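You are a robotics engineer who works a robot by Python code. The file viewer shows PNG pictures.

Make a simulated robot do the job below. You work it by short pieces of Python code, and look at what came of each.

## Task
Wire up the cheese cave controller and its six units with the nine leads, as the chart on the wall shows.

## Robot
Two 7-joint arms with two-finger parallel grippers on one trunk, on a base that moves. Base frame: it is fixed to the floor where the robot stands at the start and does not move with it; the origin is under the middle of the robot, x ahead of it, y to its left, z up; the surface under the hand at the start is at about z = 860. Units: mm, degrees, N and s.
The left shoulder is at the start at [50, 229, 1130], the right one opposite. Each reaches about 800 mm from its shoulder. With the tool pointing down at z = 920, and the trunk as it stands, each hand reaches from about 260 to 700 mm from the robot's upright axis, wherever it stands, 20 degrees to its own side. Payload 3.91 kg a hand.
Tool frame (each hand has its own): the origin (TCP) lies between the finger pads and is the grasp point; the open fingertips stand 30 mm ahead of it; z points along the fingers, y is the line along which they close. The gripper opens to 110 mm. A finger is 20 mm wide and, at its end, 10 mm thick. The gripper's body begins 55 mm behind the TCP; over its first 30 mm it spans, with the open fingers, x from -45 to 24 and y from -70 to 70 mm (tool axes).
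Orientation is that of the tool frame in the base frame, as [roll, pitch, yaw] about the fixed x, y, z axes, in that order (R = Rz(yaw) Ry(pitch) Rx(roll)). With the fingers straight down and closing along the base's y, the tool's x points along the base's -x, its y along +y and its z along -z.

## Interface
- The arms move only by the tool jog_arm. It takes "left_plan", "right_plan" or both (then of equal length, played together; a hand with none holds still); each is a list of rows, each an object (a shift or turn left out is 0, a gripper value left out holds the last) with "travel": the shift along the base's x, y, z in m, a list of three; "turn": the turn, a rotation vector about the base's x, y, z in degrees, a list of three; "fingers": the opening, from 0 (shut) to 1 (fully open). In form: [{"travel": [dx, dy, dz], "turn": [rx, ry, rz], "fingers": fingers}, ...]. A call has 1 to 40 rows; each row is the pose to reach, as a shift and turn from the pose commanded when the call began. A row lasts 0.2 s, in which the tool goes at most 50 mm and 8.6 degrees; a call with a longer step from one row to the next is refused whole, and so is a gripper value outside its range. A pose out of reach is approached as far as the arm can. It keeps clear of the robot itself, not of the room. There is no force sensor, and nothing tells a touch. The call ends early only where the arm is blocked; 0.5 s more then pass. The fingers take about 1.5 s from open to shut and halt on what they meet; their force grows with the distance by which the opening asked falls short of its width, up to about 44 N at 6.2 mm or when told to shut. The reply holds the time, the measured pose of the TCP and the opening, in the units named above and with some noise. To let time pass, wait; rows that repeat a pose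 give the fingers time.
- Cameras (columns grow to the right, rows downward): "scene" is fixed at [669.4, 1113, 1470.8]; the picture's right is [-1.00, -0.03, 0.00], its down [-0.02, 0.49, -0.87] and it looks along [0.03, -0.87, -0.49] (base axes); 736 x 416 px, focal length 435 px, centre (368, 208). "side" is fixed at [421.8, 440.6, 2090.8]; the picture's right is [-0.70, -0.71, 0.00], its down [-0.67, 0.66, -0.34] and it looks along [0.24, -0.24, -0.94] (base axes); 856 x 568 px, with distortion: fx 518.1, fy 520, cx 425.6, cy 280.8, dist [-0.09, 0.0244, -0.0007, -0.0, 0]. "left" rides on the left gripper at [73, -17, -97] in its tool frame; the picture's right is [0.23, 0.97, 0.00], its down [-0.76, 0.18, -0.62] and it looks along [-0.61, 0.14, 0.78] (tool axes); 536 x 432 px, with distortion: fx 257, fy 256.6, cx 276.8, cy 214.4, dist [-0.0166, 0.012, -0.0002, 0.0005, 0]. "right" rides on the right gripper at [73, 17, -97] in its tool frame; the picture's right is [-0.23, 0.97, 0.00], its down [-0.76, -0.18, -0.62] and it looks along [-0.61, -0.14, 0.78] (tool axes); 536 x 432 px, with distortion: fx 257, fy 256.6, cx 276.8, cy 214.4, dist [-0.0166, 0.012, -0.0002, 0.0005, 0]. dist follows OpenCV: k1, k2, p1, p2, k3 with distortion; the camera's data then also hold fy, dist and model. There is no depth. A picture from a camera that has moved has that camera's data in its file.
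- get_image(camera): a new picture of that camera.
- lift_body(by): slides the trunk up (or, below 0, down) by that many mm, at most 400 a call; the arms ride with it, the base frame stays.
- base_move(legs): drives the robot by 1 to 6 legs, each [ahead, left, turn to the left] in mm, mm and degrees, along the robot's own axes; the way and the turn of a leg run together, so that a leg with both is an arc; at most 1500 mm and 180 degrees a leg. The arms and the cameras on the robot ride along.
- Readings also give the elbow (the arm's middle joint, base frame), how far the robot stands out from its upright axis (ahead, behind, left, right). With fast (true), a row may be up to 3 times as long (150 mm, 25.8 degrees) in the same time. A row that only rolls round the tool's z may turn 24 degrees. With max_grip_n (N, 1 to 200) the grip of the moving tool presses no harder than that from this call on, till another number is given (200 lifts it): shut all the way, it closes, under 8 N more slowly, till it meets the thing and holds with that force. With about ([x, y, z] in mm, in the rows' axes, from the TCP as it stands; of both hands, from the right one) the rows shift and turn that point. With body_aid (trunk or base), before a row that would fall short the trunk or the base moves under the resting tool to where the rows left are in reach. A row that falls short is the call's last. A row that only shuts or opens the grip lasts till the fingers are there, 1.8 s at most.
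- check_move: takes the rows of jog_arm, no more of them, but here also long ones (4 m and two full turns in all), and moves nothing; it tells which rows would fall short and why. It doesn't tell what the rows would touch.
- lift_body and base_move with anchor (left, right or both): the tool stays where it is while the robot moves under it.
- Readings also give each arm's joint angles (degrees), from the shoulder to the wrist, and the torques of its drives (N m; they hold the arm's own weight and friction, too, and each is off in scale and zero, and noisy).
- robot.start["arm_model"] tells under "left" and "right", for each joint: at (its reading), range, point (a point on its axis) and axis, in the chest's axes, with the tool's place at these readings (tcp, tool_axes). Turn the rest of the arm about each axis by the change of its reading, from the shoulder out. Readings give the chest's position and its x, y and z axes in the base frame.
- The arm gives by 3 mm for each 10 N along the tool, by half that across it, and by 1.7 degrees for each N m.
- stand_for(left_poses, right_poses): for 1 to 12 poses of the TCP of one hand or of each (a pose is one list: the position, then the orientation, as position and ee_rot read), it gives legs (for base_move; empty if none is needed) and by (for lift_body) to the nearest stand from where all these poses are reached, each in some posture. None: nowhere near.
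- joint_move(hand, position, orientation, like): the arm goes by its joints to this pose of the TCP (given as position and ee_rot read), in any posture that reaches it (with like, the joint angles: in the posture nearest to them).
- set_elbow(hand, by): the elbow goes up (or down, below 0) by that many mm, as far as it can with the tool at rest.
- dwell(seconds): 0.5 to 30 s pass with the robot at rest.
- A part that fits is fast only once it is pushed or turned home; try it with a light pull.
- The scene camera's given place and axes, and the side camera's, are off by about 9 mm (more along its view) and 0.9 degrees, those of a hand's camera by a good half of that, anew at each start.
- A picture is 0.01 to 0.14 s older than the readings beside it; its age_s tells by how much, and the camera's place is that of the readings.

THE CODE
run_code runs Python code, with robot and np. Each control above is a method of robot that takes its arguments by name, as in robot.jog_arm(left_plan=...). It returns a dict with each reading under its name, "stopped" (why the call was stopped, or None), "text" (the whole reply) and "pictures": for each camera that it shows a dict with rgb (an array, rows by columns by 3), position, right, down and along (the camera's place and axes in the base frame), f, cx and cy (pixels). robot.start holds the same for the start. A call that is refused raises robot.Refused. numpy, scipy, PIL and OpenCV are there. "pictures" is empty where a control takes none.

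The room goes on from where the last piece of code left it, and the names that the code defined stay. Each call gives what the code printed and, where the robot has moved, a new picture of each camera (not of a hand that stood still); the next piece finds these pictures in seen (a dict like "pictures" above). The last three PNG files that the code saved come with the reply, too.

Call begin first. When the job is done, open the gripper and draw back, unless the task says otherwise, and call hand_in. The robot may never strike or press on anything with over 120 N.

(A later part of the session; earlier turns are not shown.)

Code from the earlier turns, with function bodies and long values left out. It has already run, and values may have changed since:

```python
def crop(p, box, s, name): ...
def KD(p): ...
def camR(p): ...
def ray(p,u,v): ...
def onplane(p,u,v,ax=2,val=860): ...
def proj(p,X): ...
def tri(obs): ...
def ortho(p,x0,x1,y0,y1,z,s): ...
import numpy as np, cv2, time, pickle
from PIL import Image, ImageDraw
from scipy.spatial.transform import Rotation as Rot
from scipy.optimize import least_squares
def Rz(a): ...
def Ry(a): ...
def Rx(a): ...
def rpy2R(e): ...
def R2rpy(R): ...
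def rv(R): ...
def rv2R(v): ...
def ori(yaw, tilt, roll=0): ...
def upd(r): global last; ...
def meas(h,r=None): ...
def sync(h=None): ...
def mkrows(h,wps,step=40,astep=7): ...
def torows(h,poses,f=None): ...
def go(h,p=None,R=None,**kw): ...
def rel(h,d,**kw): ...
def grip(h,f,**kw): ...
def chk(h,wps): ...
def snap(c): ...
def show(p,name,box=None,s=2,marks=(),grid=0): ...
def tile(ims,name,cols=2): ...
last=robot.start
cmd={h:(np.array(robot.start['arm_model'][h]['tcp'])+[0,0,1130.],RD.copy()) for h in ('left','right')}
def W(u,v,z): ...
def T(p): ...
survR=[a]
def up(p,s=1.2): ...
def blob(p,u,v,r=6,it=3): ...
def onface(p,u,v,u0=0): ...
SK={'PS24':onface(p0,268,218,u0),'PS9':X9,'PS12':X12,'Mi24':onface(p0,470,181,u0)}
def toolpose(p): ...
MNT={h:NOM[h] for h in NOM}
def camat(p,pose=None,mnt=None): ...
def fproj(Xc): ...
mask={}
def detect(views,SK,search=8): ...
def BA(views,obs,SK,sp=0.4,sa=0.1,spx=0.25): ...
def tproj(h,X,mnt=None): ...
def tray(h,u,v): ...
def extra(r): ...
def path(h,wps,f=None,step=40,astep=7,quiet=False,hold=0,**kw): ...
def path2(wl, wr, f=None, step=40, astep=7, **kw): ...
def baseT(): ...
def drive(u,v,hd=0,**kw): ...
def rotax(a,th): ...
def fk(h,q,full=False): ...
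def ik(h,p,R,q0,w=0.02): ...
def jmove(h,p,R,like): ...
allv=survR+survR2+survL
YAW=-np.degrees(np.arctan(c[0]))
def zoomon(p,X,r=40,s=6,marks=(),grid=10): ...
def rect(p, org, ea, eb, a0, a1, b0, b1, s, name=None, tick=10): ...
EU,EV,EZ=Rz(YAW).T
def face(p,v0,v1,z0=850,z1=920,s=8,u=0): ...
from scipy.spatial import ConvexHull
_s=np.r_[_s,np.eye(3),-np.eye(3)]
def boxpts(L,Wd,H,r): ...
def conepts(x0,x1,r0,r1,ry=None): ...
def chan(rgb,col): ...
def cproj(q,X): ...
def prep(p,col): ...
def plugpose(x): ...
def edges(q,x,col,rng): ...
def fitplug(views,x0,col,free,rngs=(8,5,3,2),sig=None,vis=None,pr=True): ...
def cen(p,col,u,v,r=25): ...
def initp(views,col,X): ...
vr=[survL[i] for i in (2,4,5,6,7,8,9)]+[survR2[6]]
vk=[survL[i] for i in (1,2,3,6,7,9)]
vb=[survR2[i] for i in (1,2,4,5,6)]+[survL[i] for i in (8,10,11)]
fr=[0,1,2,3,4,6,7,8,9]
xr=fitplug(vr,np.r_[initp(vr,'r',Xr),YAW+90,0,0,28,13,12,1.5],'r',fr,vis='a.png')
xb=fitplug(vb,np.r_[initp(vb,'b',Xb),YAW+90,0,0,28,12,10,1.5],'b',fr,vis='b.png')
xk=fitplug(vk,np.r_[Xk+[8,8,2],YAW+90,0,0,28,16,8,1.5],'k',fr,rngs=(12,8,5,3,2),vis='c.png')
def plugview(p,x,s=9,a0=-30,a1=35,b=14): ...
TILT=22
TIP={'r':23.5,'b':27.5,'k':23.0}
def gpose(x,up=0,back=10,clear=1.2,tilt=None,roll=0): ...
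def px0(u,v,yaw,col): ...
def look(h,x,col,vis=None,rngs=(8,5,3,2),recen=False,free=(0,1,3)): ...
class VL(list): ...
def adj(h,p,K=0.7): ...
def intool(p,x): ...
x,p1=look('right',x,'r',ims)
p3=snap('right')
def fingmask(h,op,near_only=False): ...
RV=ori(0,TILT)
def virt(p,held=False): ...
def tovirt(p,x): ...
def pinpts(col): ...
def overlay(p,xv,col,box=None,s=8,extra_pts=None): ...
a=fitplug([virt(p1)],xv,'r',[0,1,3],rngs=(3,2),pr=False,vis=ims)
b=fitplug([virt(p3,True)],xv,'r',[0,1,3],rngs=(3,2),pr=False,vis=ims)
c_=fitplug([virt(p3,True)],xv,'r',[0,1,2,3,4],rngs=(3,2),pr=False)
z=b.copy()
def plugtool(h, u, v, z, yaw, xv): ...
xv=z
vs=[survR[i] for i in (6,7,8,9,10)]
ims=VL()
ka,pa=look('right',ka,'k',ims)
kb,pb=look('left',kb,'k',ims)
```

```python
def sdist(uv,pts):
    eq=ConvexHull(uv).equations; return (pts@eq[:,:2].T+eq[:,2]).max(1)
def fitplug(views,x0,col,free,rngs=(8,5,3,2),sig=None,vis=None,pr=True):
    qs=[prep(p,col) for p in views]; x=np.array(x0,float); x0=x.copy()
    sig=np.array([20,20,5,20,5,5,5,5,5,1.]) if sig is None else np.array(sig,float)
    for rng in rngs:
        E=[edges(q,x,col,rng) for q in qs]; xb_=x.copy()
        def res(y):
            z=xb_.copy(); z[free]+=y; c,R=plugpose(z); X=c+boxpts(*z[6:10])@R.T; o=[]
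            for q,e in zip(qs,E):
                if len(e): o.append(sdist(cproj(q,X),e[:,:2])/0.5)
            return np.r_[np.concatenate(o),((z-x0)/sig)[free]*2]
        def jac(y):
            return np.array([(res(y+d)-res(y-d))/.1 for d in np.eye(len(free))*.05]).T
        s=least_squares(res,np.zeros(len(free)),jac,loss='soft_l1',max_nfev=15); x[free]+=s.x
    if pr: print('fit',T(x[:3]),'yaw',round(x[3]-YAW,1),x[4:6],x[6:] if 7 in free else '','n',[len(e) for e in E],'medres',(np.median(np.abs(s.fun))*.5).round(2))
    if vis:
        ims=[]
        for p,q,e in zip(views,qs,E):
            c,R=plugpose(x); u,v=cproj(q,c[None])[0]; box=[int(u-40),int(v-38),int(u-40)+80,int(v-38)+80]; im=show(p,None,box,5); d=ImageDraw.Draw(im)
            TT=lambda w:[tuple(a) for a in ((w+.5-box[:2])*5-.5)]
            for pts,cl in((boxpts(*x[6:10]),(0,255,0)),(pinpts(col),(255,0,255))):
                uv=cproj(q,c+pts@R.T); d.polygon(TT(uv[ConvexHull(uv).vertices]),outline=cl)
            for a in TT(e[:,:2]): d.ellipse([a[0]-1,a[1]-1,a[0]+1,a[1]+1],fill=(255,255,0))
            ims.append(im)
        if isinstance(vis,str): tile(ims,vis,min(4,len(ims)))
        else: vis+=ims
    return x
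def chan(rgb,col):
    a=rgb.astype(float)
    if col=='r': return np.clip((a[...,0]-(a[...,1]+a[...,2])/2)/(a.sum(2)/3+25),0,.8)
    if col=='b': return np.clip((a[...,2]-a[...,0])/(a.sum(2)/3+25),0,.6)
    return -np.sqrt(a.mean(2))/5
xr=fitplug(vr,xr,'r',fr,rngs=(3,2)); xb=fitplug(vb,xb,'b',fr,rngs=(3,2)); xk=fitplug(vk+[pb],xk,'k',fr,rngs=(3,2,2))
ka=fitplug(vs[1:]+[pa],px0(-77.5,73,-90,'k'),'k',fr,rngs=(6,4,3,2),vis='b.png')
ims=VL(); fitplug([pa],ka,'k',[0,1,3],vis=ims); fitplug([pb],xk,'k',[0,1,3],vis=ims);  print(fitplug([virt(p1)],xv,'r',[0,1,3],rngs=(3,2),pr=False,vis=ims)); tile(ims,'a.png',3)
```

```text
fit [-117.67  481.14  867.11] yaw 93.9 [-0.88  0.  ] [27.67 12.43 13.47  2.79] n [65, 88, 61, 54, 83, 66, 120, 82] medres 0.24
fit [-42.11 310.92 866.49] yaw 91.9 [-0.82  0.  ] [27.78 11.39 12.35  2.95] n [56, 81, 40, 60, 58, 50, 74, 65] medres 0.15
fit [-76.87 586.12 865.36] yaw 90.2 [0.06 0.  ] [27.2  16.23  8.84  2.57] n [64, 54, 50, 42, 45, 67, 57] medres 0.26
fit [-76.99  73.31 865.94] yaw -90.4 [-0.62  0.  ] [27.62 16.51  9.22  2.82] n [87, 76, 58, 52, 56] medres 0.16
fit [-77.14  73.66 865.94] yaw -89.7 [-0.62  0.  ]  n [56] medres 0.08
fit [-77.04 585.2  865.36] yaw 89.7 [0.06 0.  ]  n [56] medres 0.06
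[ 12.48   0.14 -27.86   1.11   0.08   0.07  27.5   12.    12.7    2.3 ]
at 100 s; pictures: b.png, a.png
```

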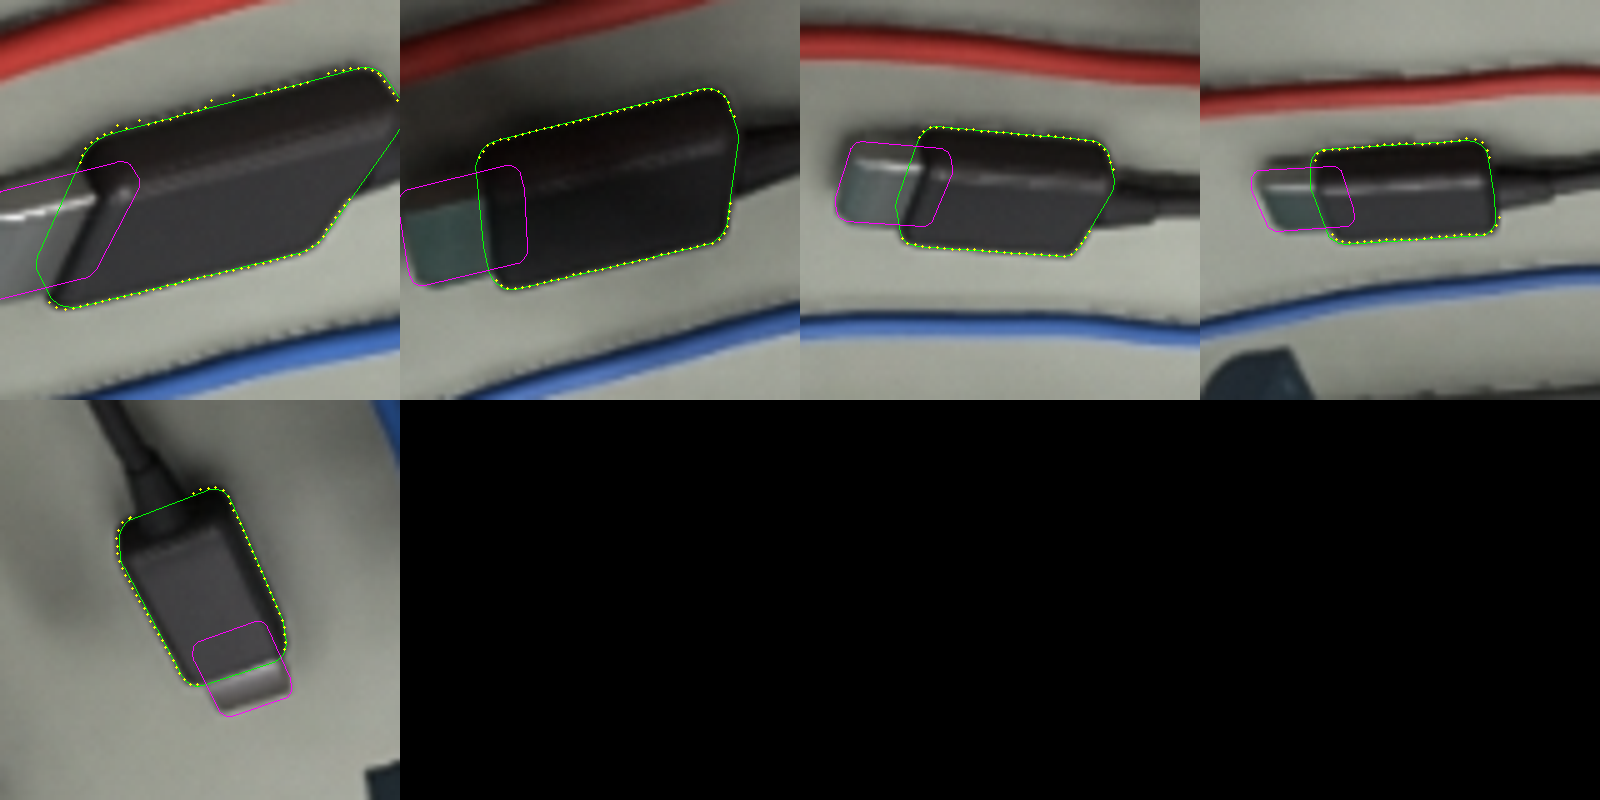

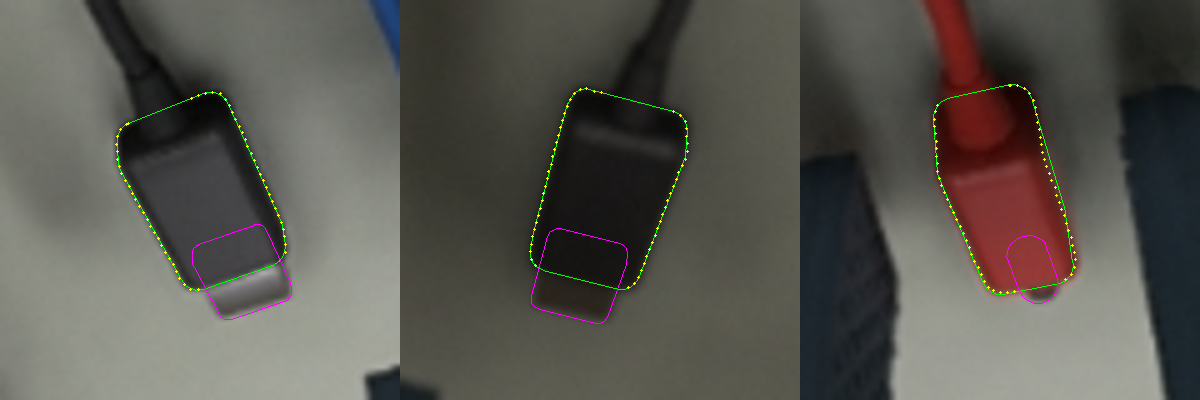

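```python
DIM={'r':[27.6,12.3,13.2,2.7],'b':[27.7,11.3,12.1,2.8],'k':[27.4,16.4,9.0,2.7]}
ZC={'r':867.15,'b':866.55,'k':865.6}; ZT=861.2
def still(h,n=3,pr=False):
    ps=[]
    for i in range(n):
        upd(robot.dwell(seconds=0.5)); ps.append(snap(h))
    tp=[toolpose(p) for p in ps]; t=np.mean([a for a,b in tp],0); R=Rot.from_matrix([b for a,b in tp]).mean().as_matrix()
    if pr: print([T(a).round(1) for a,b in tp])
    p=ps[-1]; p['pose']=(t,R); p['rgb']=np.mean([q['rgb'] for q in ps],0).round().astype(np.uint8); return p
def norm(x,col): x=np.array(x,float); x[2]=ZC[col]; x[4:6]=0; x[6:]=DIM[col]; return x
HELD={}
def around(h,x,col,ims,clear=1.0):
    x=norm(x,col)
    go(h,*gpose(x,15,clear=clear),quiet=True); p=still(h,2); x=fitplug([p],x,col,[0,1,3],rngs=(5,3,2)); adj(h,p,1)
    go(h,*gpose(x,0,clear=clear),step=8,quiet=True); p=still(h,3); 
    cz=(p['pose'][0]+p['pose'][1]@[10,0,30])[2]-ZT
    x=fitplug([p],x,col,[0,1,3],rngs=(4,2),pr=False); xv=tovirt(p,x)
    if abs(cz-clear)>0.5 or abs(xv[1])>1 or abs(xv[3])>2:
        print(' correct',round(cz,2),xv[:4]); adj(h,p,1); go(h,*gpose(x,0,clear=clear),quiet=True); p=still(h,3)
        cz=(p['pose'][0]+p['pose'][1]@[10,0,30])[2]-ZT
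    x=fitplug([p],x,col,[0,1,3],rngs=(4,2),vis=ims); xv=tovirt(p,x); adj(h,p,1)
    print(h,'corner above table',round(cz,2),'xv',xv[:6]); HELD[h]=dict(col=col,xv=xv,p0=p,x=x); return x
ims=VL()
ka=around('right',ka,'k',ims); kb=around('left',xk,'k',ims); tile(ims,'a.png')
```

```text
fit [-76.1   75.43 865.6 ] yaw -90.0 [0. 0.]  n [57] medres 0.06
fit [-75.55  75.84 865.6 ] yaw -89.8 [0. 0.]  n [56] medres 0.1
right corner above table 1.35 xv [ 11.78   0.3  -28.53   0.04   0.12   0.07]
fit [-76.34 585.08 865.6 ] yaw 91.0 [0. 0.]  n [58] medres 0.28
 correct 1.93 [ 11.83   0.17 -29.04   0.09]
fit [-75.94 584.92 865.6 ] yaw 91.0 [0. 0.]  n [57] medres 0.34
left corner above table 0.85 xv [ 11.69   0.14 -28.05   0.09   0.2   -0.  ]
at 110 s; pictures: scene, right, left, side, a.png
```

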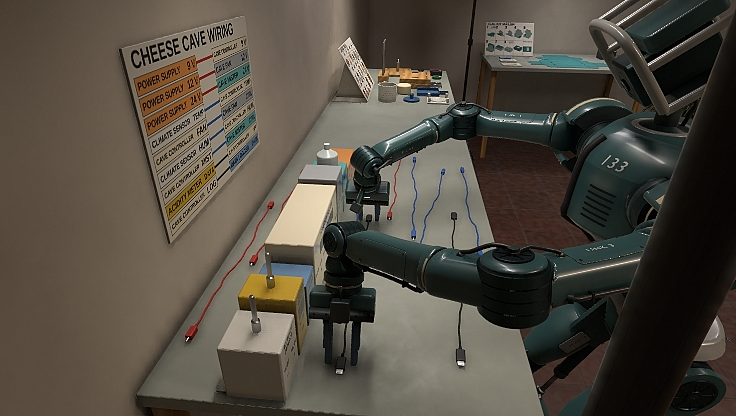

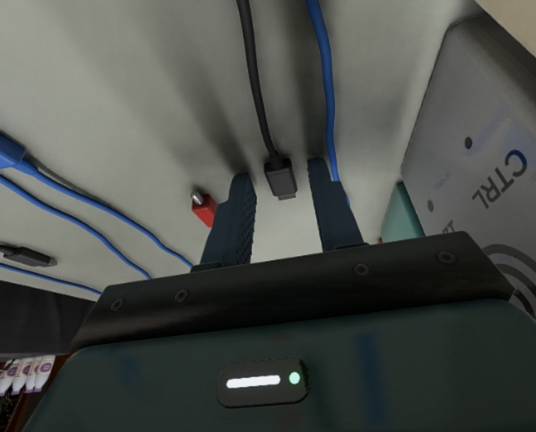

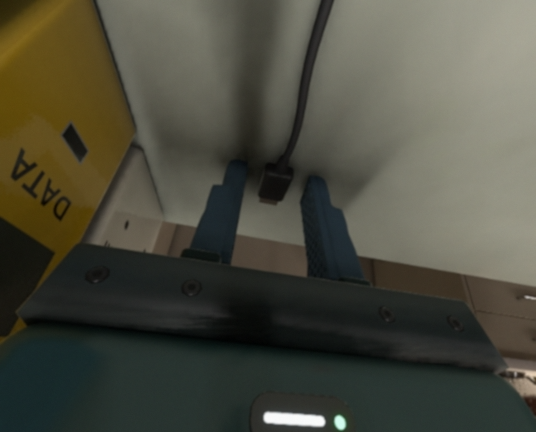

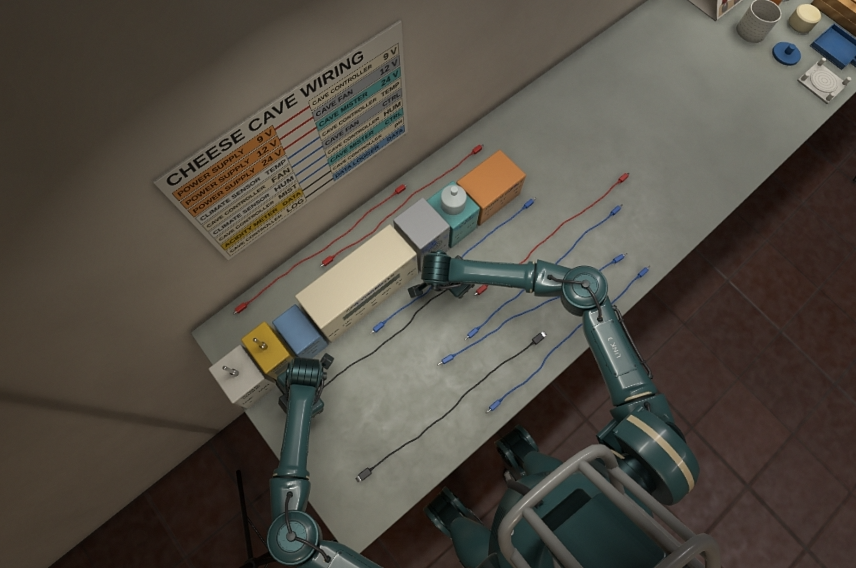

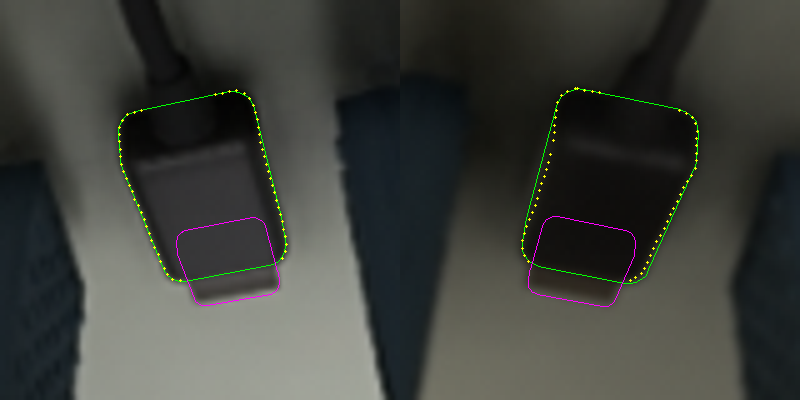

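```python
def close2():
    r=upd(robot.jog_arm(left_plan=[{'fingers':0}],right_plan=[{'fingers':0}])); extra(r); print('open',r['left_opening'],r['right_opening'])
def PT(h,u,v,z,yaw=0): return plugtool(h,u,v,z,yaw,HELD[h]['xv'])
close2()
for h in HELD: HELD[h]['p1']=snap(h); HELD[h]['xv'][[1,3,5]]=0
path2([PT('left',-78,583,880,90),PT('left',-115,578,930,85)],[PT('right',-78,78,880,-90),PT('right',-115,90,930,-85)],step=15)
path2([PT('left',-110,585,960,45),PT('left',-90,590,950,0)],[PT('right',-110,190,960,-45),PT('right',-80,330,950,0)],step=25)
for h in HELD: HELD[h]['p2']=snap(h)
tile([overlay(HELD[h][k],HELD[h]['xv'],'k') for h in ('left','right') for k in ('p0','p1','p2')],'a.png',3)
```

```text
open 15.8 15.8
left t 112.3 T [-117.   566.1  958.1] err [-1.  -0.1  0.1] [ 0.2  0.3 -0. ] open 15.8 q [  97   34 -101   84  -99  100  -46]
right t 112.3 T [-115.7  100.9  959.1] err [ 0.3 -0.9  0.6] [0.2 0.2 0. ] open 15.8 q [  95   31  -98   83 -100  101  -45]
left t 115.4 T [-101.8  589.2  977.7] err [-0.1 -0.8 -0.3] [-0.1  0.  -0. ] open 15.8 q [ 101   53 -100   99 -100   72 -131]
right t 115.4 T [-90.8 329.7 977.4] err [ 1.  -0.3 -1.1] [ 0.4 -0.  -0. ] open 15.8 q [  96   11  -95   79 -104   79 -110]
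at 115 s; pictures: scene, right, left, side, a.png
```

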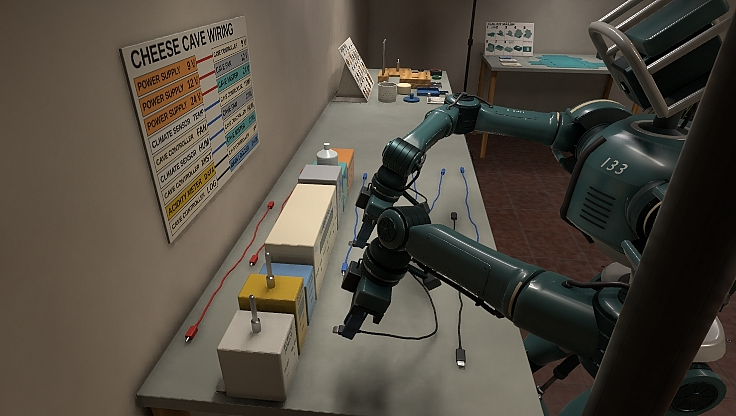

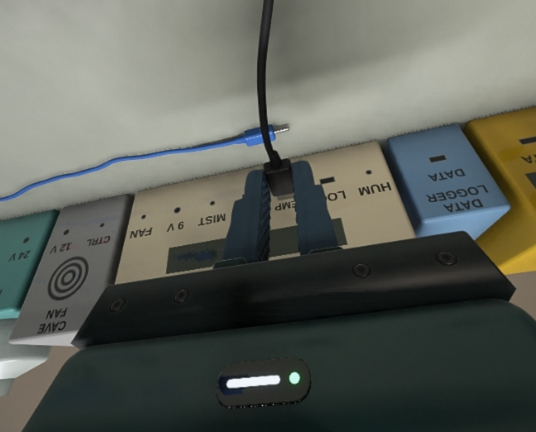

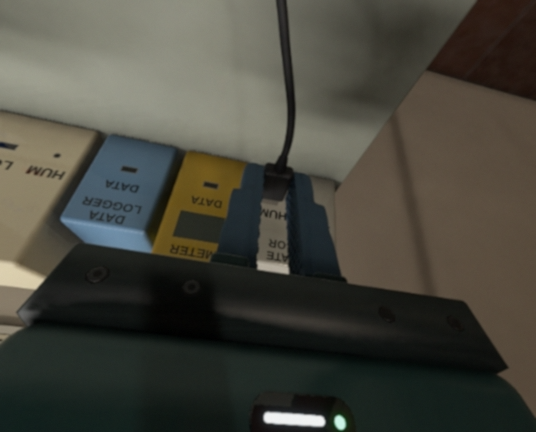

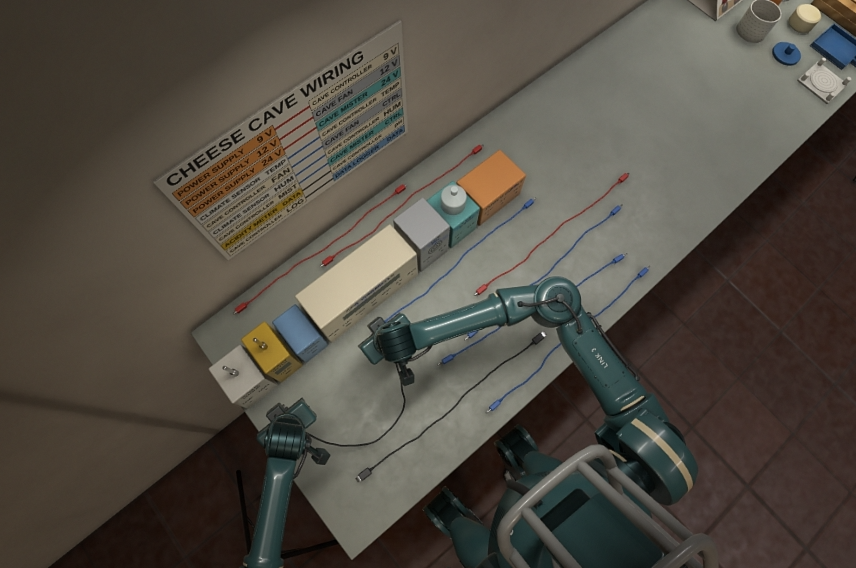

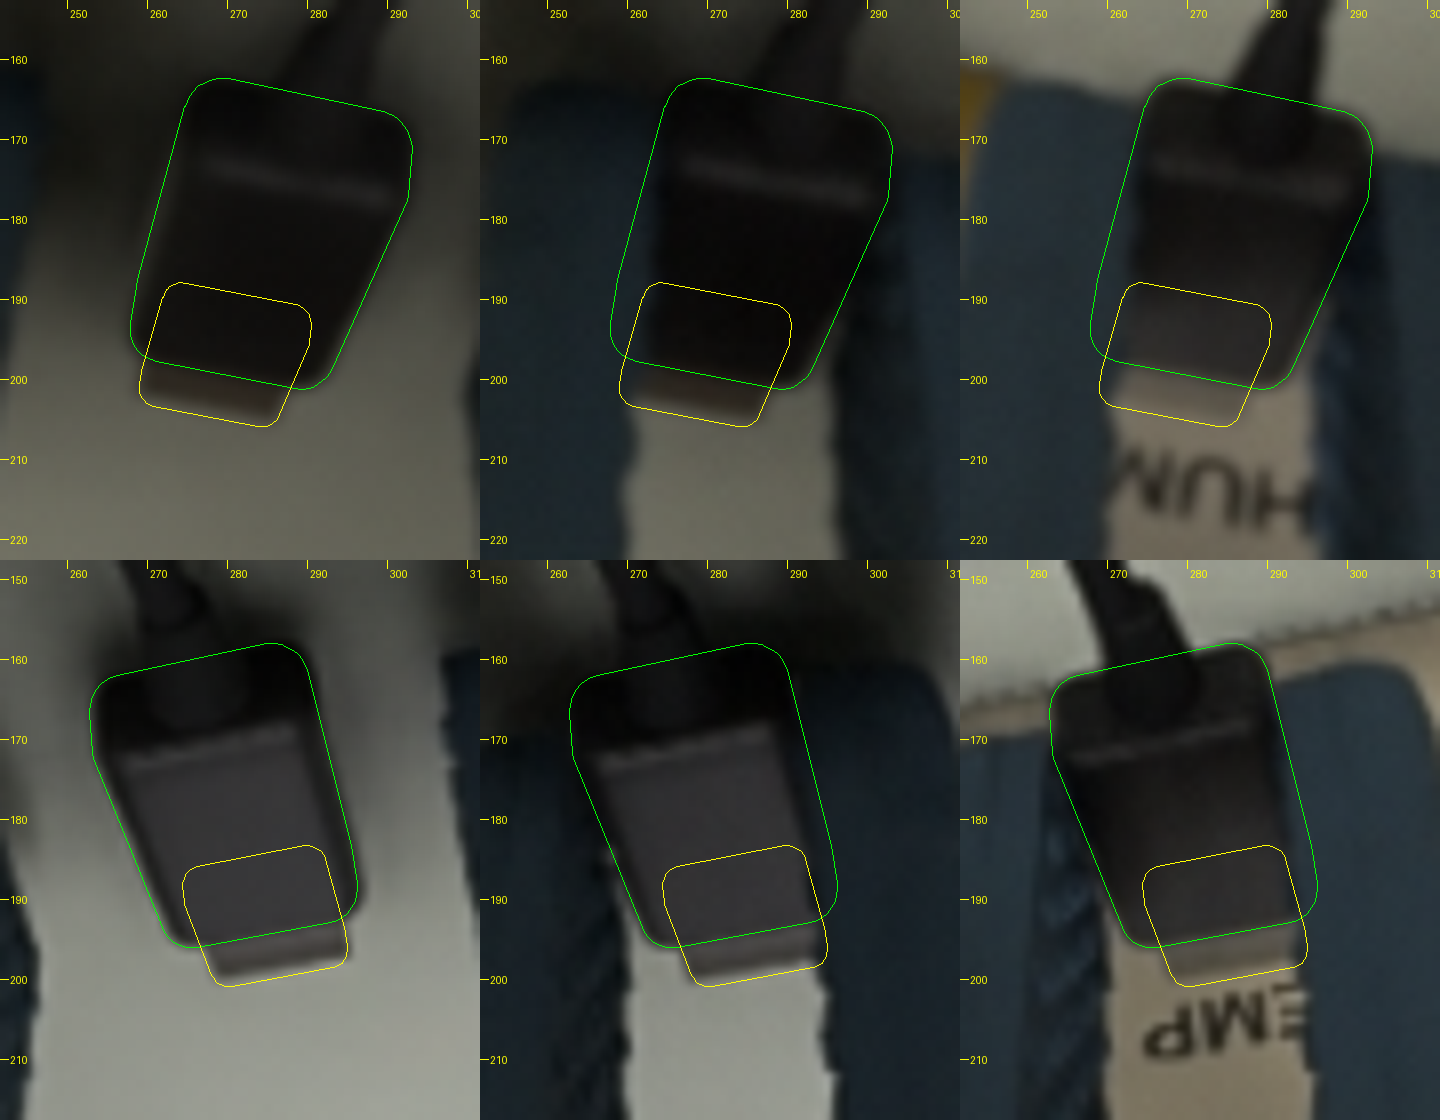

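```python
def patch(p,q,k,mv,mz,s=4):
    v=T(SK[k])[1]; A,B=np.meshgrid(v+mv-(np.arange(int(2*mv*s))+.5)/s,919.5+mz-(np.arange(int(2*mz*s))+.5)/s)
    X=W(0,0,0)+A.reshape(-1,1)*EV+B.reshape(-1,1)*EZ; Xc=(X-q['position'])@camR(q)
    if Xc[:,2].min()<20: return None
    uv=fproj(Xc).reshape(A.shape+(2,)).astype(np.float32)
    if uv.min()<3 or uv[...,0].max()>532 or uv[...,1].max()>428: return None
    g=cv2.remap(p['rgb'].mean(2).astype(np.float32),uv[...,0],uv[...,1],cv2.INTER_CUBIC)
    m=cv2.remap(q['fm'],uv[...,0],uv[...,1],cv2.INTER_NEAREST)
    return g,m,min(np.linalg.norm(uv[0,0]-uv[-1,0])/(2*mz),np.linalg.norm(uv[0,0]-uv[0,-1])/(2*mv))
REF={}
for k in SK:
    c=[]
    for p in allv:
        q=camat(p); q['fm']=mask[p['cam']]; r_=patch(p,q,k,17,7.5)
        if r_ and not r_[1].any(): c.append((r_[2]*(1 if p['cam']=='right' else .75),r_[0]/np.median(r_[0])))
    c.sort(key=lambda a:-a[0]); REF[k]=np.mean([a[1] for a in c[:3]],0).astype(np.float32)
tile([Image.fromarray((REF[k]*150).clip(0,255).astype(np.uint8)).convert('RGB') for k in sorted(SK,key=lambda k:-SK[k][1])],'c.png',6)
PLUGGED=set()
def vpose(p,pr=True,sp=0.6,sa=0.15):
    h=p['cam']; t0,R0=p.get('pose') or toolpose(p); t,R=t0,R0
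    fm=fingmask(h,p['open']); fm=cv2.dilate(fm,np.ones((3,3),np.uint8))
    if h in HELD:
        c,Rp=plugpose(HELD[h]['xv']); uv=tproj(h,(c+np.r_[boxpts(*HELD[h]['xv'][6:10]),pinpts(HELD[h]['col'])]@Rp.T)@RV); m=np.zeros_like(fm)
        cv2.fillConvexPoly(m,np.round(uv[ConvexHull(uv).vertices]).astype(np.int32),1); fm|=cv2.dilate(m,np.ones((3,3),np.uint8))
    for it in range(2):
        q=camat(p,(t,R)); q['fm']=fm; ob=[]
        for k,X in SK.items():
            dist=(X-q['position'])@q['along']
            if dist<30 or np.linalg.norm(X-q['position'])>330: continue
            r_=patch(p,q,k,20,10.5)
            if r_ and not r_[1][12:-12,12:-12].any() and r_[2]>0.6:
                cc=cv2.matchTemplate(r_[0],REF[k],cv2.TM_CCOEFF_NORMED); j,i=np.unravel_index(cc.argmax(),cc.shape)
                if cc.max()>0.85 and 0<j<cc.shape[0]-1 and 0<i<cc.shape[1]-1:
                    f=lambda a,b,c:.5*(a-c)/(a-2*b+c); dv=-(i+f(*cc[j,i-1:i+2])-12)/4; dz=-(j+f(*cc[j-1:j+2,i])-12)/4; v=T(X)[1]
                    ob.append(('L'+k,W(0,v,919.5),proj(q,W(0,v+dv,919.5+dz))[0]))
            if k in PLUGGED: continue
            u,v=proj(q,X)[0]; rad=(8 if k in('cLOG','cpH','Log','Acid') else 3.5)*257/dist
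            if not(15<u<520 and 15<v<415): continue
            b=blob(p,u,v,int(rad*1.15+2.5))
            if b is None or b[3]>0.08 or np.hypot(b[0]-u,b[1]-v)>4 or fm[int(b[1]),int(b[0])]: continue
            ob.append((k,X,np.array(b[:2])))
        if not ob: print('no features'); return None
        X=np.array([o[1] for o in ob]); uv=np.array([o[2] for o in ob]); mt,mR=MNT[h]
        def res(d):
            tt=t0+d[:3]; RR=rv2R(d[3:])@R0
            return np.r_[((fproj((X-tt-RR@mt)@(RR@mR))-uv)/.2).ravel(),d[:3]/sp,d[3:]/sa]
        s=least_squares(res,np.zeros(6),loss='soft_l1',f_scale=2); t=t0+s.x[:3]; R=rv2R(s.x[3:])@R0
    p['pose']=(t,R)
    if pr: print('  vpose d',(s.x[:3]@Rz(YAW)).round(2),s.x[3:].round(2),'rms',(np.sqrt((s.fun[:-6]**2).mean())*.2).round(2),[o[0] for o in ob])
    return t,R
def tipat(h,pose):
    t,R=pose; xv=HELD[h]['xv']; c,Rp=plugpose(xv); M=R@RV.T
    return t+M@(c+Rp[:,0]*TIP[HELD[h]['col']]), M@Rp
def tiptool(h,k,du,dv=0,dz=0):
    xv=HELD[h]['xv']; c,Rp=plugpose(xv); M=Rz(YAW)@Rp.T
    X=W(du,T(SK[k])[1]+dv,SK[k][2]+dz); return X-M@(c+Rp[:,0]*TIP[HELD[h]['col']]), M@RV
def status(h,k,n=1):
    p=still(h,n); ok=vpose(p); X,Rp=tipat(h,p['pose']); e=T(X)-[0,*T(SK[k])[1:]]; Xc,_=tipat(h,cmd[h])
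    print(h,k,'tip rel socket',e.round(2),'ang',rv(Rz(-YAW)@Rp).round(1),'cmd',(T(Xc)-[0,*T(SK[k])[1:]]).round(2),'open',p['open']); return p,e
path2([PT('left',-70,580,935,-15)],[tiptool('right','cLOG',-20,0,15)],step=20)
go('right',*tiptool('right','cLOG',-15),step=10)
p,e=status('right','cLOG',2); pl_=snap('left')
tile([overlay(p,HELD['right']['xv'],'k'),zoomon(pl_,SK['cLOG']-EU*20,40,7)],'a.png')
```

```text
left t 116.6 T [-82.  581.2 962.4] err [-0.8 -1.7 -0.6] [0.  0.1 0. ] open 15.8 q [  97   51  -99   93  -96   67 -151]
right t 116.6 T [-53.9 365.7 943.9] err [1.  0.7 0.1] [ 0.3  0.2 -0.2] open 15.8 q [  92    1  -96   62 -105   75 -116]
right t 117.4 T [-50.5 364.7 930.3] err [-0.7 -0.2  1.5] [-0.1  0.2 -0.2] open 15.8 q [  91    0  -97   59 -105   74 -117]
  vpose d [ 0.43 -0.35 -0.24] [ 0.1  -0.09  0.  ] rms 0.17 ['FaC', 'LcFAN', 'cFAN', 'Lc9', 'c9', 'LcMIST', 'cMIST', 'cHUM', 'cpH', 'LLog', 'Log']
right cLOG tip rel socket [-14.3   -0.33   0.16] ang [-0.   0.1 -0.2] cmd [-15.  -0.  -0.] open 15.8
at 118 s; pictures: scene, right, left, side, c.png, a.png
```

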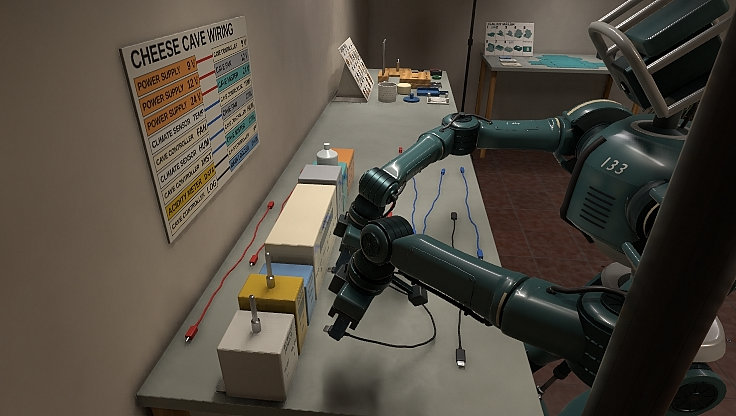

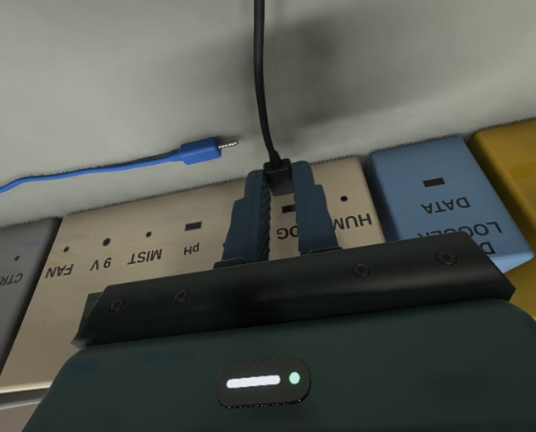

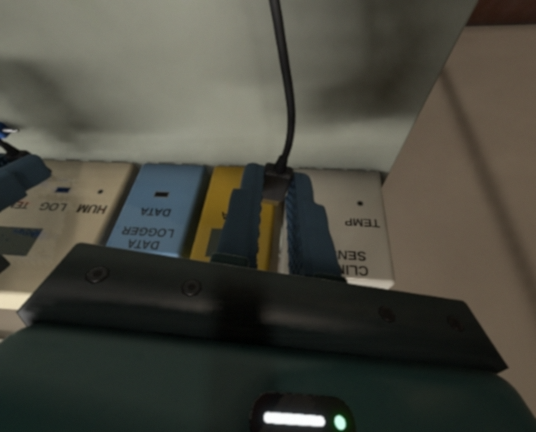

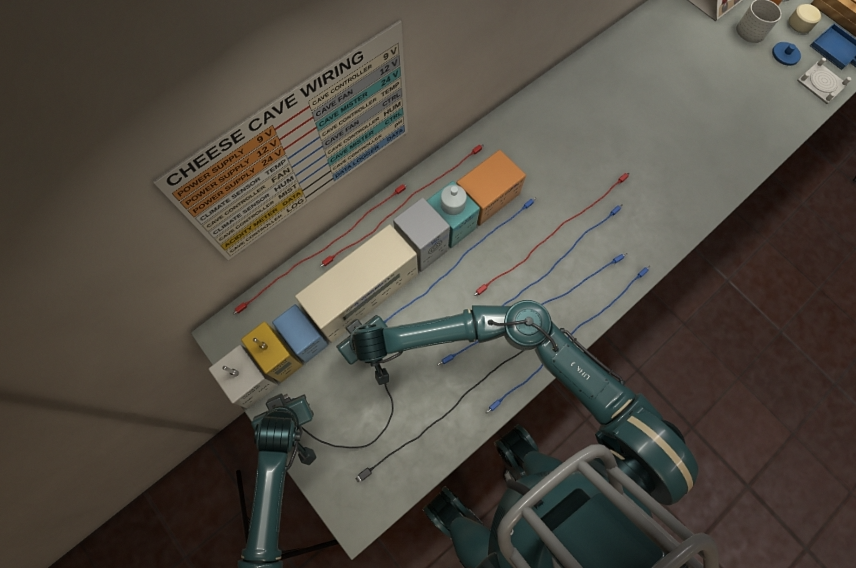

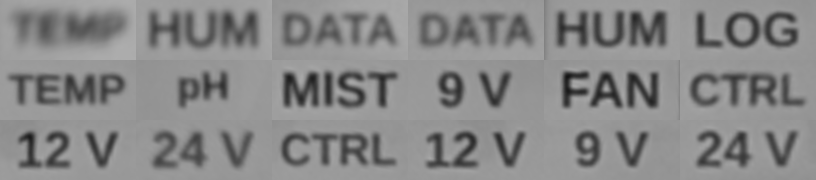

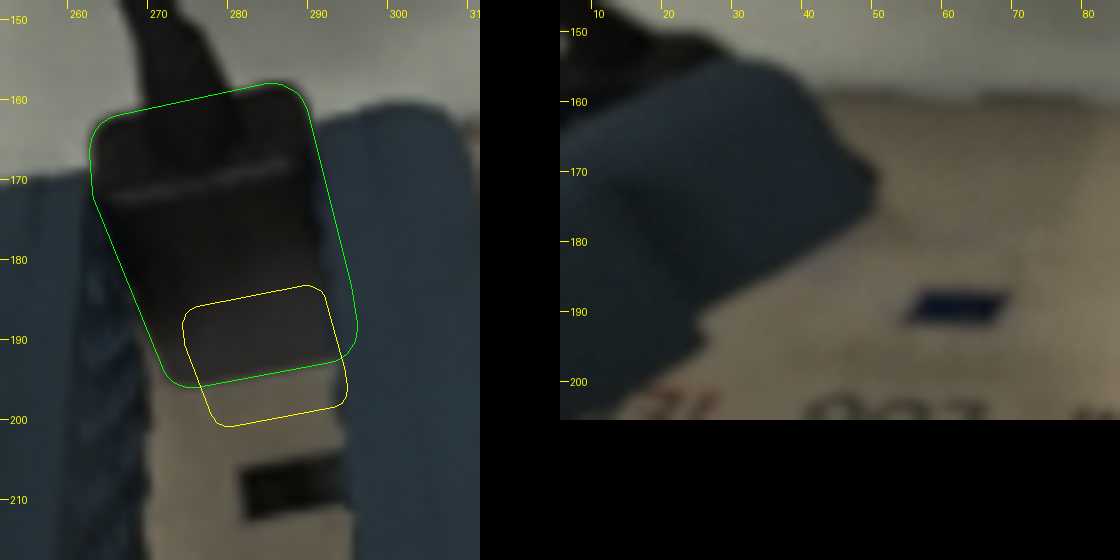

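```python
h,k='right','cLOG'; ims=[]
adj(h,p,1); go(h,*tiptool(h,k,-3),step=6,quiet=True); p,e=status(h,k); ims.append(overlay(p,HELD[h]['xv'],'k'))
if np.hypot(e[1],e[2])>0.35:
    adj(h,p,1); go(h,*tiptool(h,k,-3),quiet=True); p,e=status(h,k)
adj(h,p,1)
for d in (2,5,8):
    go(h,*tiptool(h,k,d),step=2,quiet=True); p,e=status(h,k); ims.append(overlay(p,HELD[h]['xv'],'k')); print(last[h+'_joint torques'])
    if d-e[0]>2: break
tile(ims,'a.png',4)
```

```text
vpose d [0.2  0.34 0.14] [ 0.   -0.1   0.02] rms 0.19 ['LcFAN', 'cFAN', 'Lc9', 'c9', 'LcMIST', 'cMIST', 'cHUM', 'LcpH', 'cpH', 'LLog', 'Log']
right cLOG tip rel socket [-3.47 -0.32  0.1 ] ang [-0.1  0.1 -0.2] cmd [-3. -0. -0.] open 15.8
  vpose d [-0.39  0.23  0.06] [ 0.07 -0.13 -0.08] rms 0.18 ['LcFAN', 'cFAN', 'Lc9', 'c9', 'LcMIST', 'cMIST', 'cHUM', 'LcpH', 'cpH', 'LLog', 'Log']
right cLOG tip rel socket [1.4  0.38 0.67] ang [0.4 0.2 0.2] cmd [ 2. -0. -0.] open 15.8
[10.6, 0.41, 3.86, -0.89, -0.54, -0.51, -0.03]
right t 121.6 T [-32.5 364.9 930.7] err [-2.7  0.2  1.9] [0.5 0.5 0.3] open 15.8 q [  90   -3  -96   52 -104   72 -122]
  vpose d [ 0.37  0.05 -0.36] [ 0.02 -0.11 -0.01] rms 0.2 ['LcFAN', 'cFAN', 'Lc9', 'c9', 'LcMIST', 'cMIST', 'cHUM', 'LcpH', 'cpH', 'LLog', 'Log']
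right cLOG tip rel socket [2.7  0.56 0.77] ang [0.4 0.4 0.3] cmd [ 5. -0. -0.] open 15.8
[10.99, 1.3, 3.66, -1.63, -1.14, -0.74, -0.03]
at 122 s; pictures: scene, right, side, a.png
```

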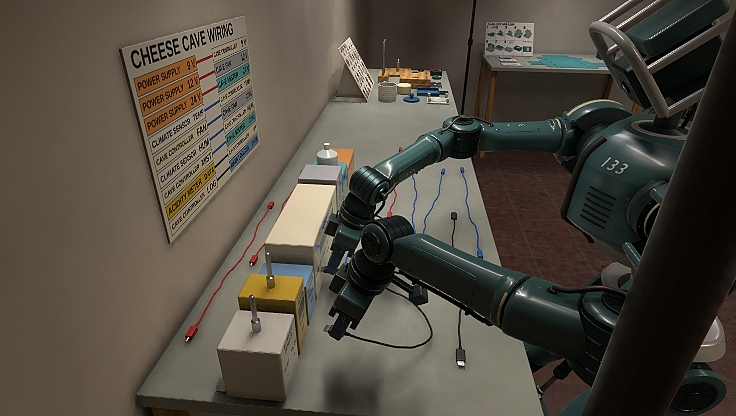

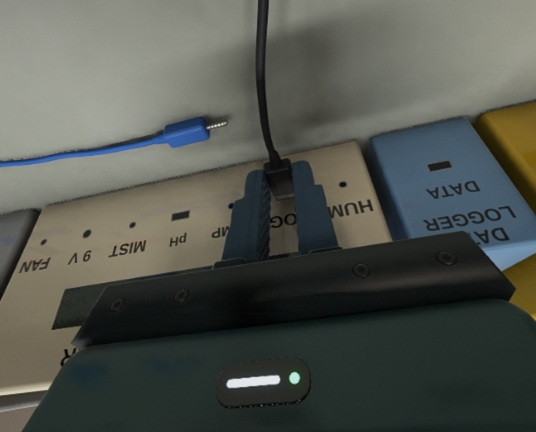

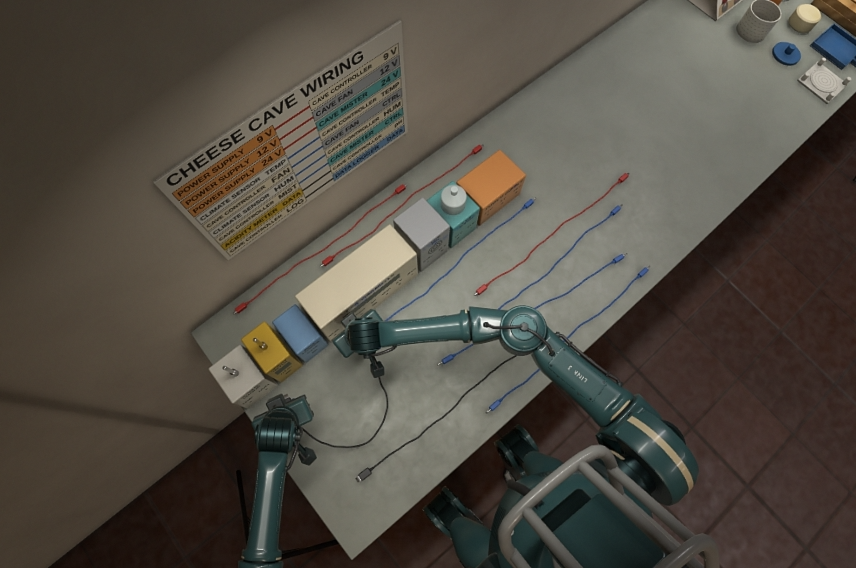

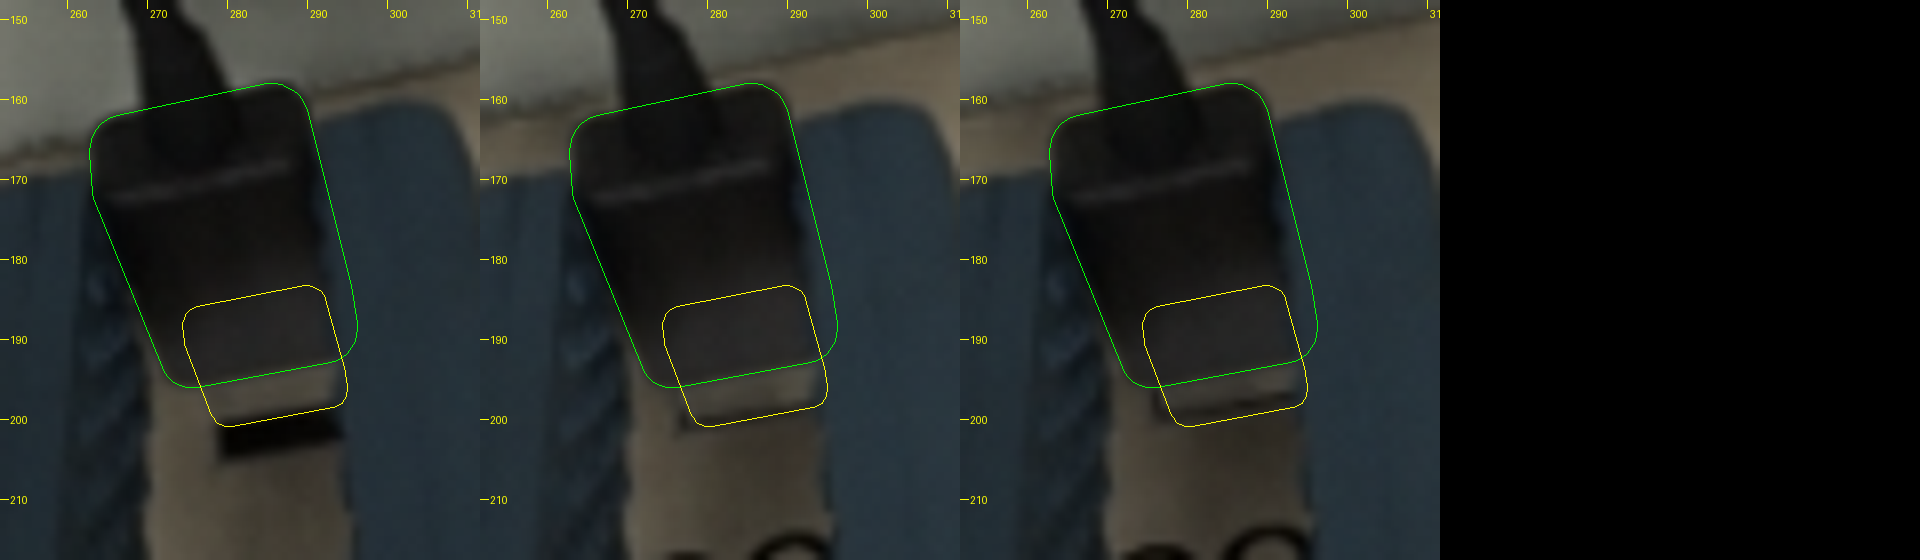

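```python
ims=[]
for d in (7,9,11,13):
    go(h,*tiptool(h,k,d,-0.3,-0.6),step=2,quiet=True); p,e=status(h,k); ims.append(overlay(p,HELD[h]['xv'],'k')); print(last[h+'_joint torques'])
    if d-e[0]>4.5: break
tile(ims,'a.png',4)
```

```text
right t 122.6 T [-31.  365.1 928.3] err [-3.1  0.7  0.1] [0.5 0.7 0.3] open 15.8 q [  90   -3  -96   51 -104   72 -123]
  vpose d [-0.22 -0.35  0.69] [-0.02 -0.12 -0.03] rms 0.2 ['LcFAN', 'cFAN', 'Lc9', 'c9', 'LcMIST', 'cMIST', 'cHUM', 'LcpH', 'cpH', 'LLog', 'Log']
right cLOG tip rel socket [3.3  0.63 0.74] ang [0.4 0.4 0.2] cmd [ 7.  -0.3 -0.6] open 15.8
[10.78, 1.47, 3.48, -1.89, -1.31, -1.01, -0.05]
right t 123.6 T [-30.9 364.2 930.1] err [-5.  -0.   1.9] [0.3 0.7 0.2] open 15.8 q [  90   -4  -96   50 -103   73 -123]
  vpose d [ 0.18  0.47 -0.29] [ 0.07 -0.08  0.06] rms 0.2 ['cFAN', 'Lc9', 'c9', 'LcMIST', 'cMIST', 'cHUM', 'LcpH', 'cpH', 'LLog', 'Log']
right cLOG tip rel socket [4.26 0.57 0.74] ang [0.3 0.7 0.2] cmd [ 9.  -0.3 -0.6] open 15.8
[11.12, 1.8, 3.44, -2.41, -1.79, -1.38, -0.05]
at 124 s; pictures: scene, side, a.png
```

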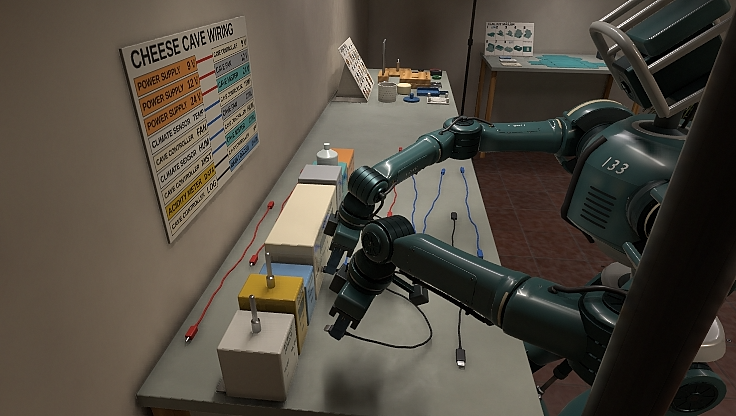

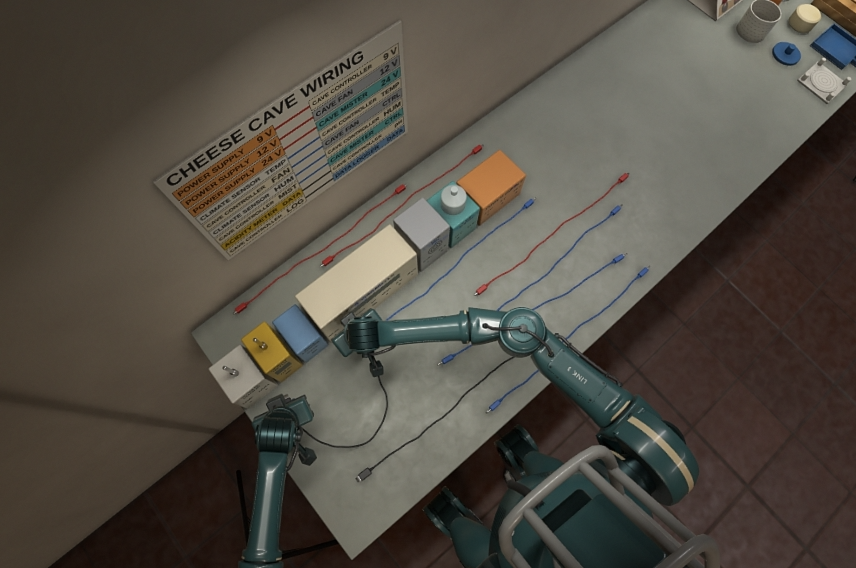

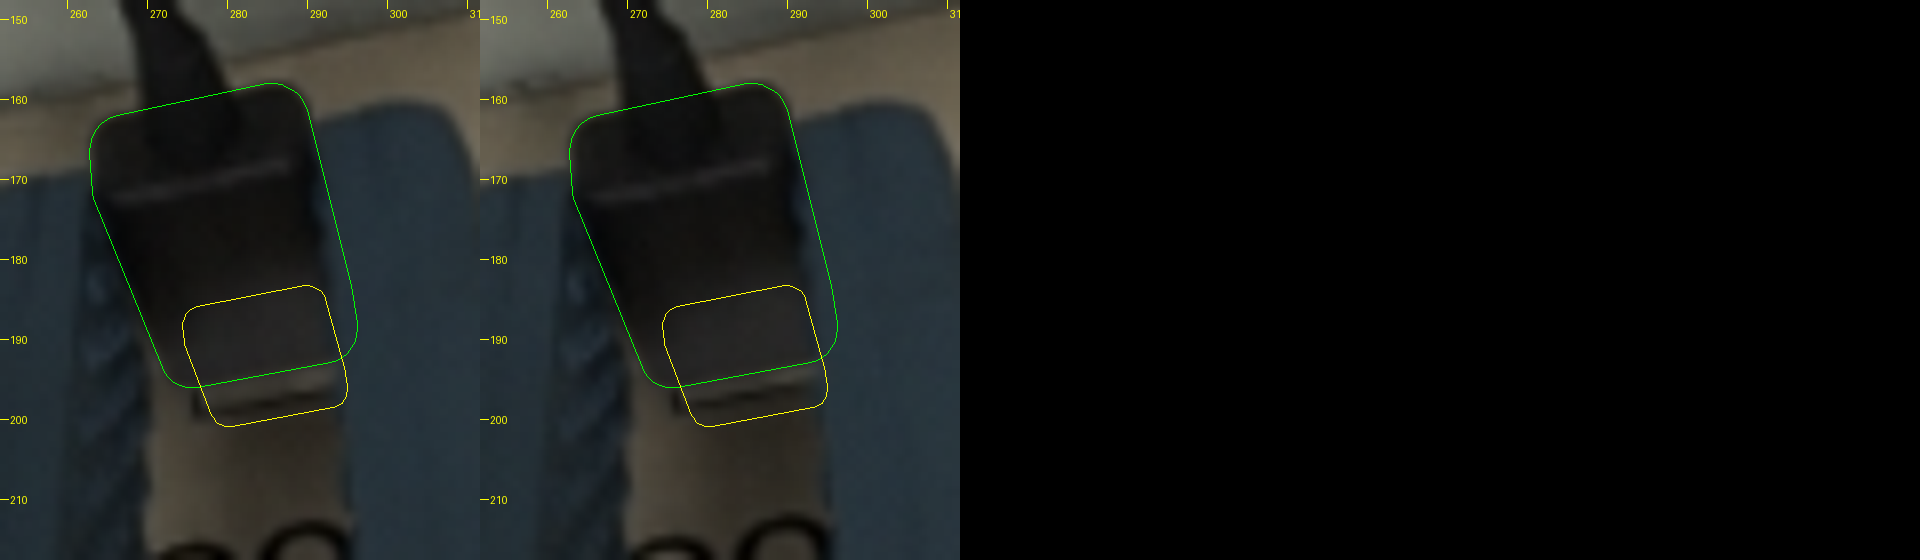

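```python
def force(h,tau0):
    q=np.array(last[h+'_joint angles']); c=RV.T@HELD[h]['xv'][:3] if h in HELD else np.array([0,0,28.])
    def f(q): p,R=fk(h,q); return p+R@c
    J=np.array([(f(q+d)-f(q-d))/np.radians(1)/1000 for d in np.eye(7)*.5])
    w=np.array([.4,.4,.6,.6,1.5,1.5,1])
    F=np.linalg.lstsq(J*w[:,None],(np.array(last[h+'_joint torques'])-tau0)*w,rcond=None)[0]
    return (np.array(last['chest axes']).T@F)@Rz(YAW)
tau0=np.array([10.55,0.3,3.9,-0.8,-0.45,-0.3,-0.02]); print(force(h,tau0))
ims=[]
for d in (11,13,15,17,19):
    go(h,*tiptool(h,k,d,0,-0.6),step=2,quiet=True); p,e=status(h,k); ims.append(overlay(p,HELD[h]['xv'],'k')); F=force(h,tau0); print('F',F)
    if np.linalg.norm(F)>24: break
tile(ims,'a.png',4)
```

```text
[ 9.05  1.13 -2.43]
right t 124.7 T [-27.1 365.4 928.8] err [-3.2  0.7  0.6] [0.3 0.6 0.2] open 15.8 q [  90   -4  -96   49 -103   72 -124]
  vpose d [ 0.03 -0.2   0.6 ] [ 0.09 -0.1   0.05] rms 0.2 ['cFAN', 'Lc9', 'c9', 'LcMIST', 'cMIST', 'cHUM', 'LcpH', 'cpH', 'LLog', 'Log']
right cLOG tip rel socket [7.81 0.57 0.74] ang [0.4 0.5 0.2] cmd [11.  -0.  -0.6] open 15.8
F [ 6.79  1.07 -2.22]
right t 125.7 T [-27.3 365.5 930. ] err [-5.4  1.   1.8] [0.3 0.8 0.2] open 15.8 q [  90   -4  -96   49 -103   72 -124]
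  vpose d [ 1.32 -0.16 -0.35] [ 0.08 -0.11  0.01] rms 0.19 ['cFAN', 'Lc9', 'c9', 'LcMIST', 'cMIST', 'cHUM', 'LcpH', 'cpH', 'LLog', 'Log']
right cLOG tip rel socket [8.29 0.52 0.74] ang [0.4 0.8 0.3] cmd [13.  -0.  -0.6] open 15.8
F [ 7.89  1.19 -1.48]
right t 126.6 T [-27.  365.6 930.2] err [-7.1  1.2  2. ] [0.4 1.3 0.2] open 15.8 q [  90   -5  -96   47 -103   73 -125]
  vpose d [ 0.31 -0.38  0.42] [-0.   -0.12  0.04] rms 0.2 ['cFAN', 'Lc9', 'c9', 'LcMIST', 'cMIST', 'cHUM', 'LcpH', 'cpH', 'LLog', 'Log']
right cLOG tip rel socket [8.32 0.53 0.7 ] ang [0.2 1.2 0.3] cmd [15.  -0.  -0.6] open 15.8
F [12.9   2.23 -1.86]
right t 127.6 T [-27.  365.7 930.3] err [-9.   1.5  2.1] [0.1 1.4 0.2] open 15.8 q [  90   -5  -96   47 -103   73 -126]
  vpose d [ 0.62 -0.35 -0.2 ] [ 0.1  -0.1  -0.05] rms 0.19 ['cFAN', 'Lc9', 'c9', 'LcMIST', 'cMIST', 'cHUM', 'LcpH', 'cpH', 'LLog', 'Log']
right cLOG tip rel socket [8.39 0.52 0.68] ang [-0.   1.2  0.2] cmd [17.  -0.  -0.6] open 15.8
F [17.61  3.07 -3.13]
right t 128.7 T [-26.9 365.8 930.3] err [-10.9   1.7   2.1] [-0.1  1.6  0.2] open 15.8 q [  90   -6  -96   46 -102   73 -126]
  vpose d [ 0.54 -0.8   0.02] [-0.   -0.12  0.02] rms 0.19 ['cFAN', 'Lc9', 'c9', 'LcMIST', 'cMIST', 'cHUM', 'LcpH', 'cpH', 'LLog', 'Log']
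right cLOG tip rel socket [8.45 0.52 0.61] ang [-0.1  1.5  0.2] cmd [19.  -0.  -0.6] open 15.8
F [21.64  4.13 -3.65]
at 129 s; pictures: scene, right, side, a.png
```

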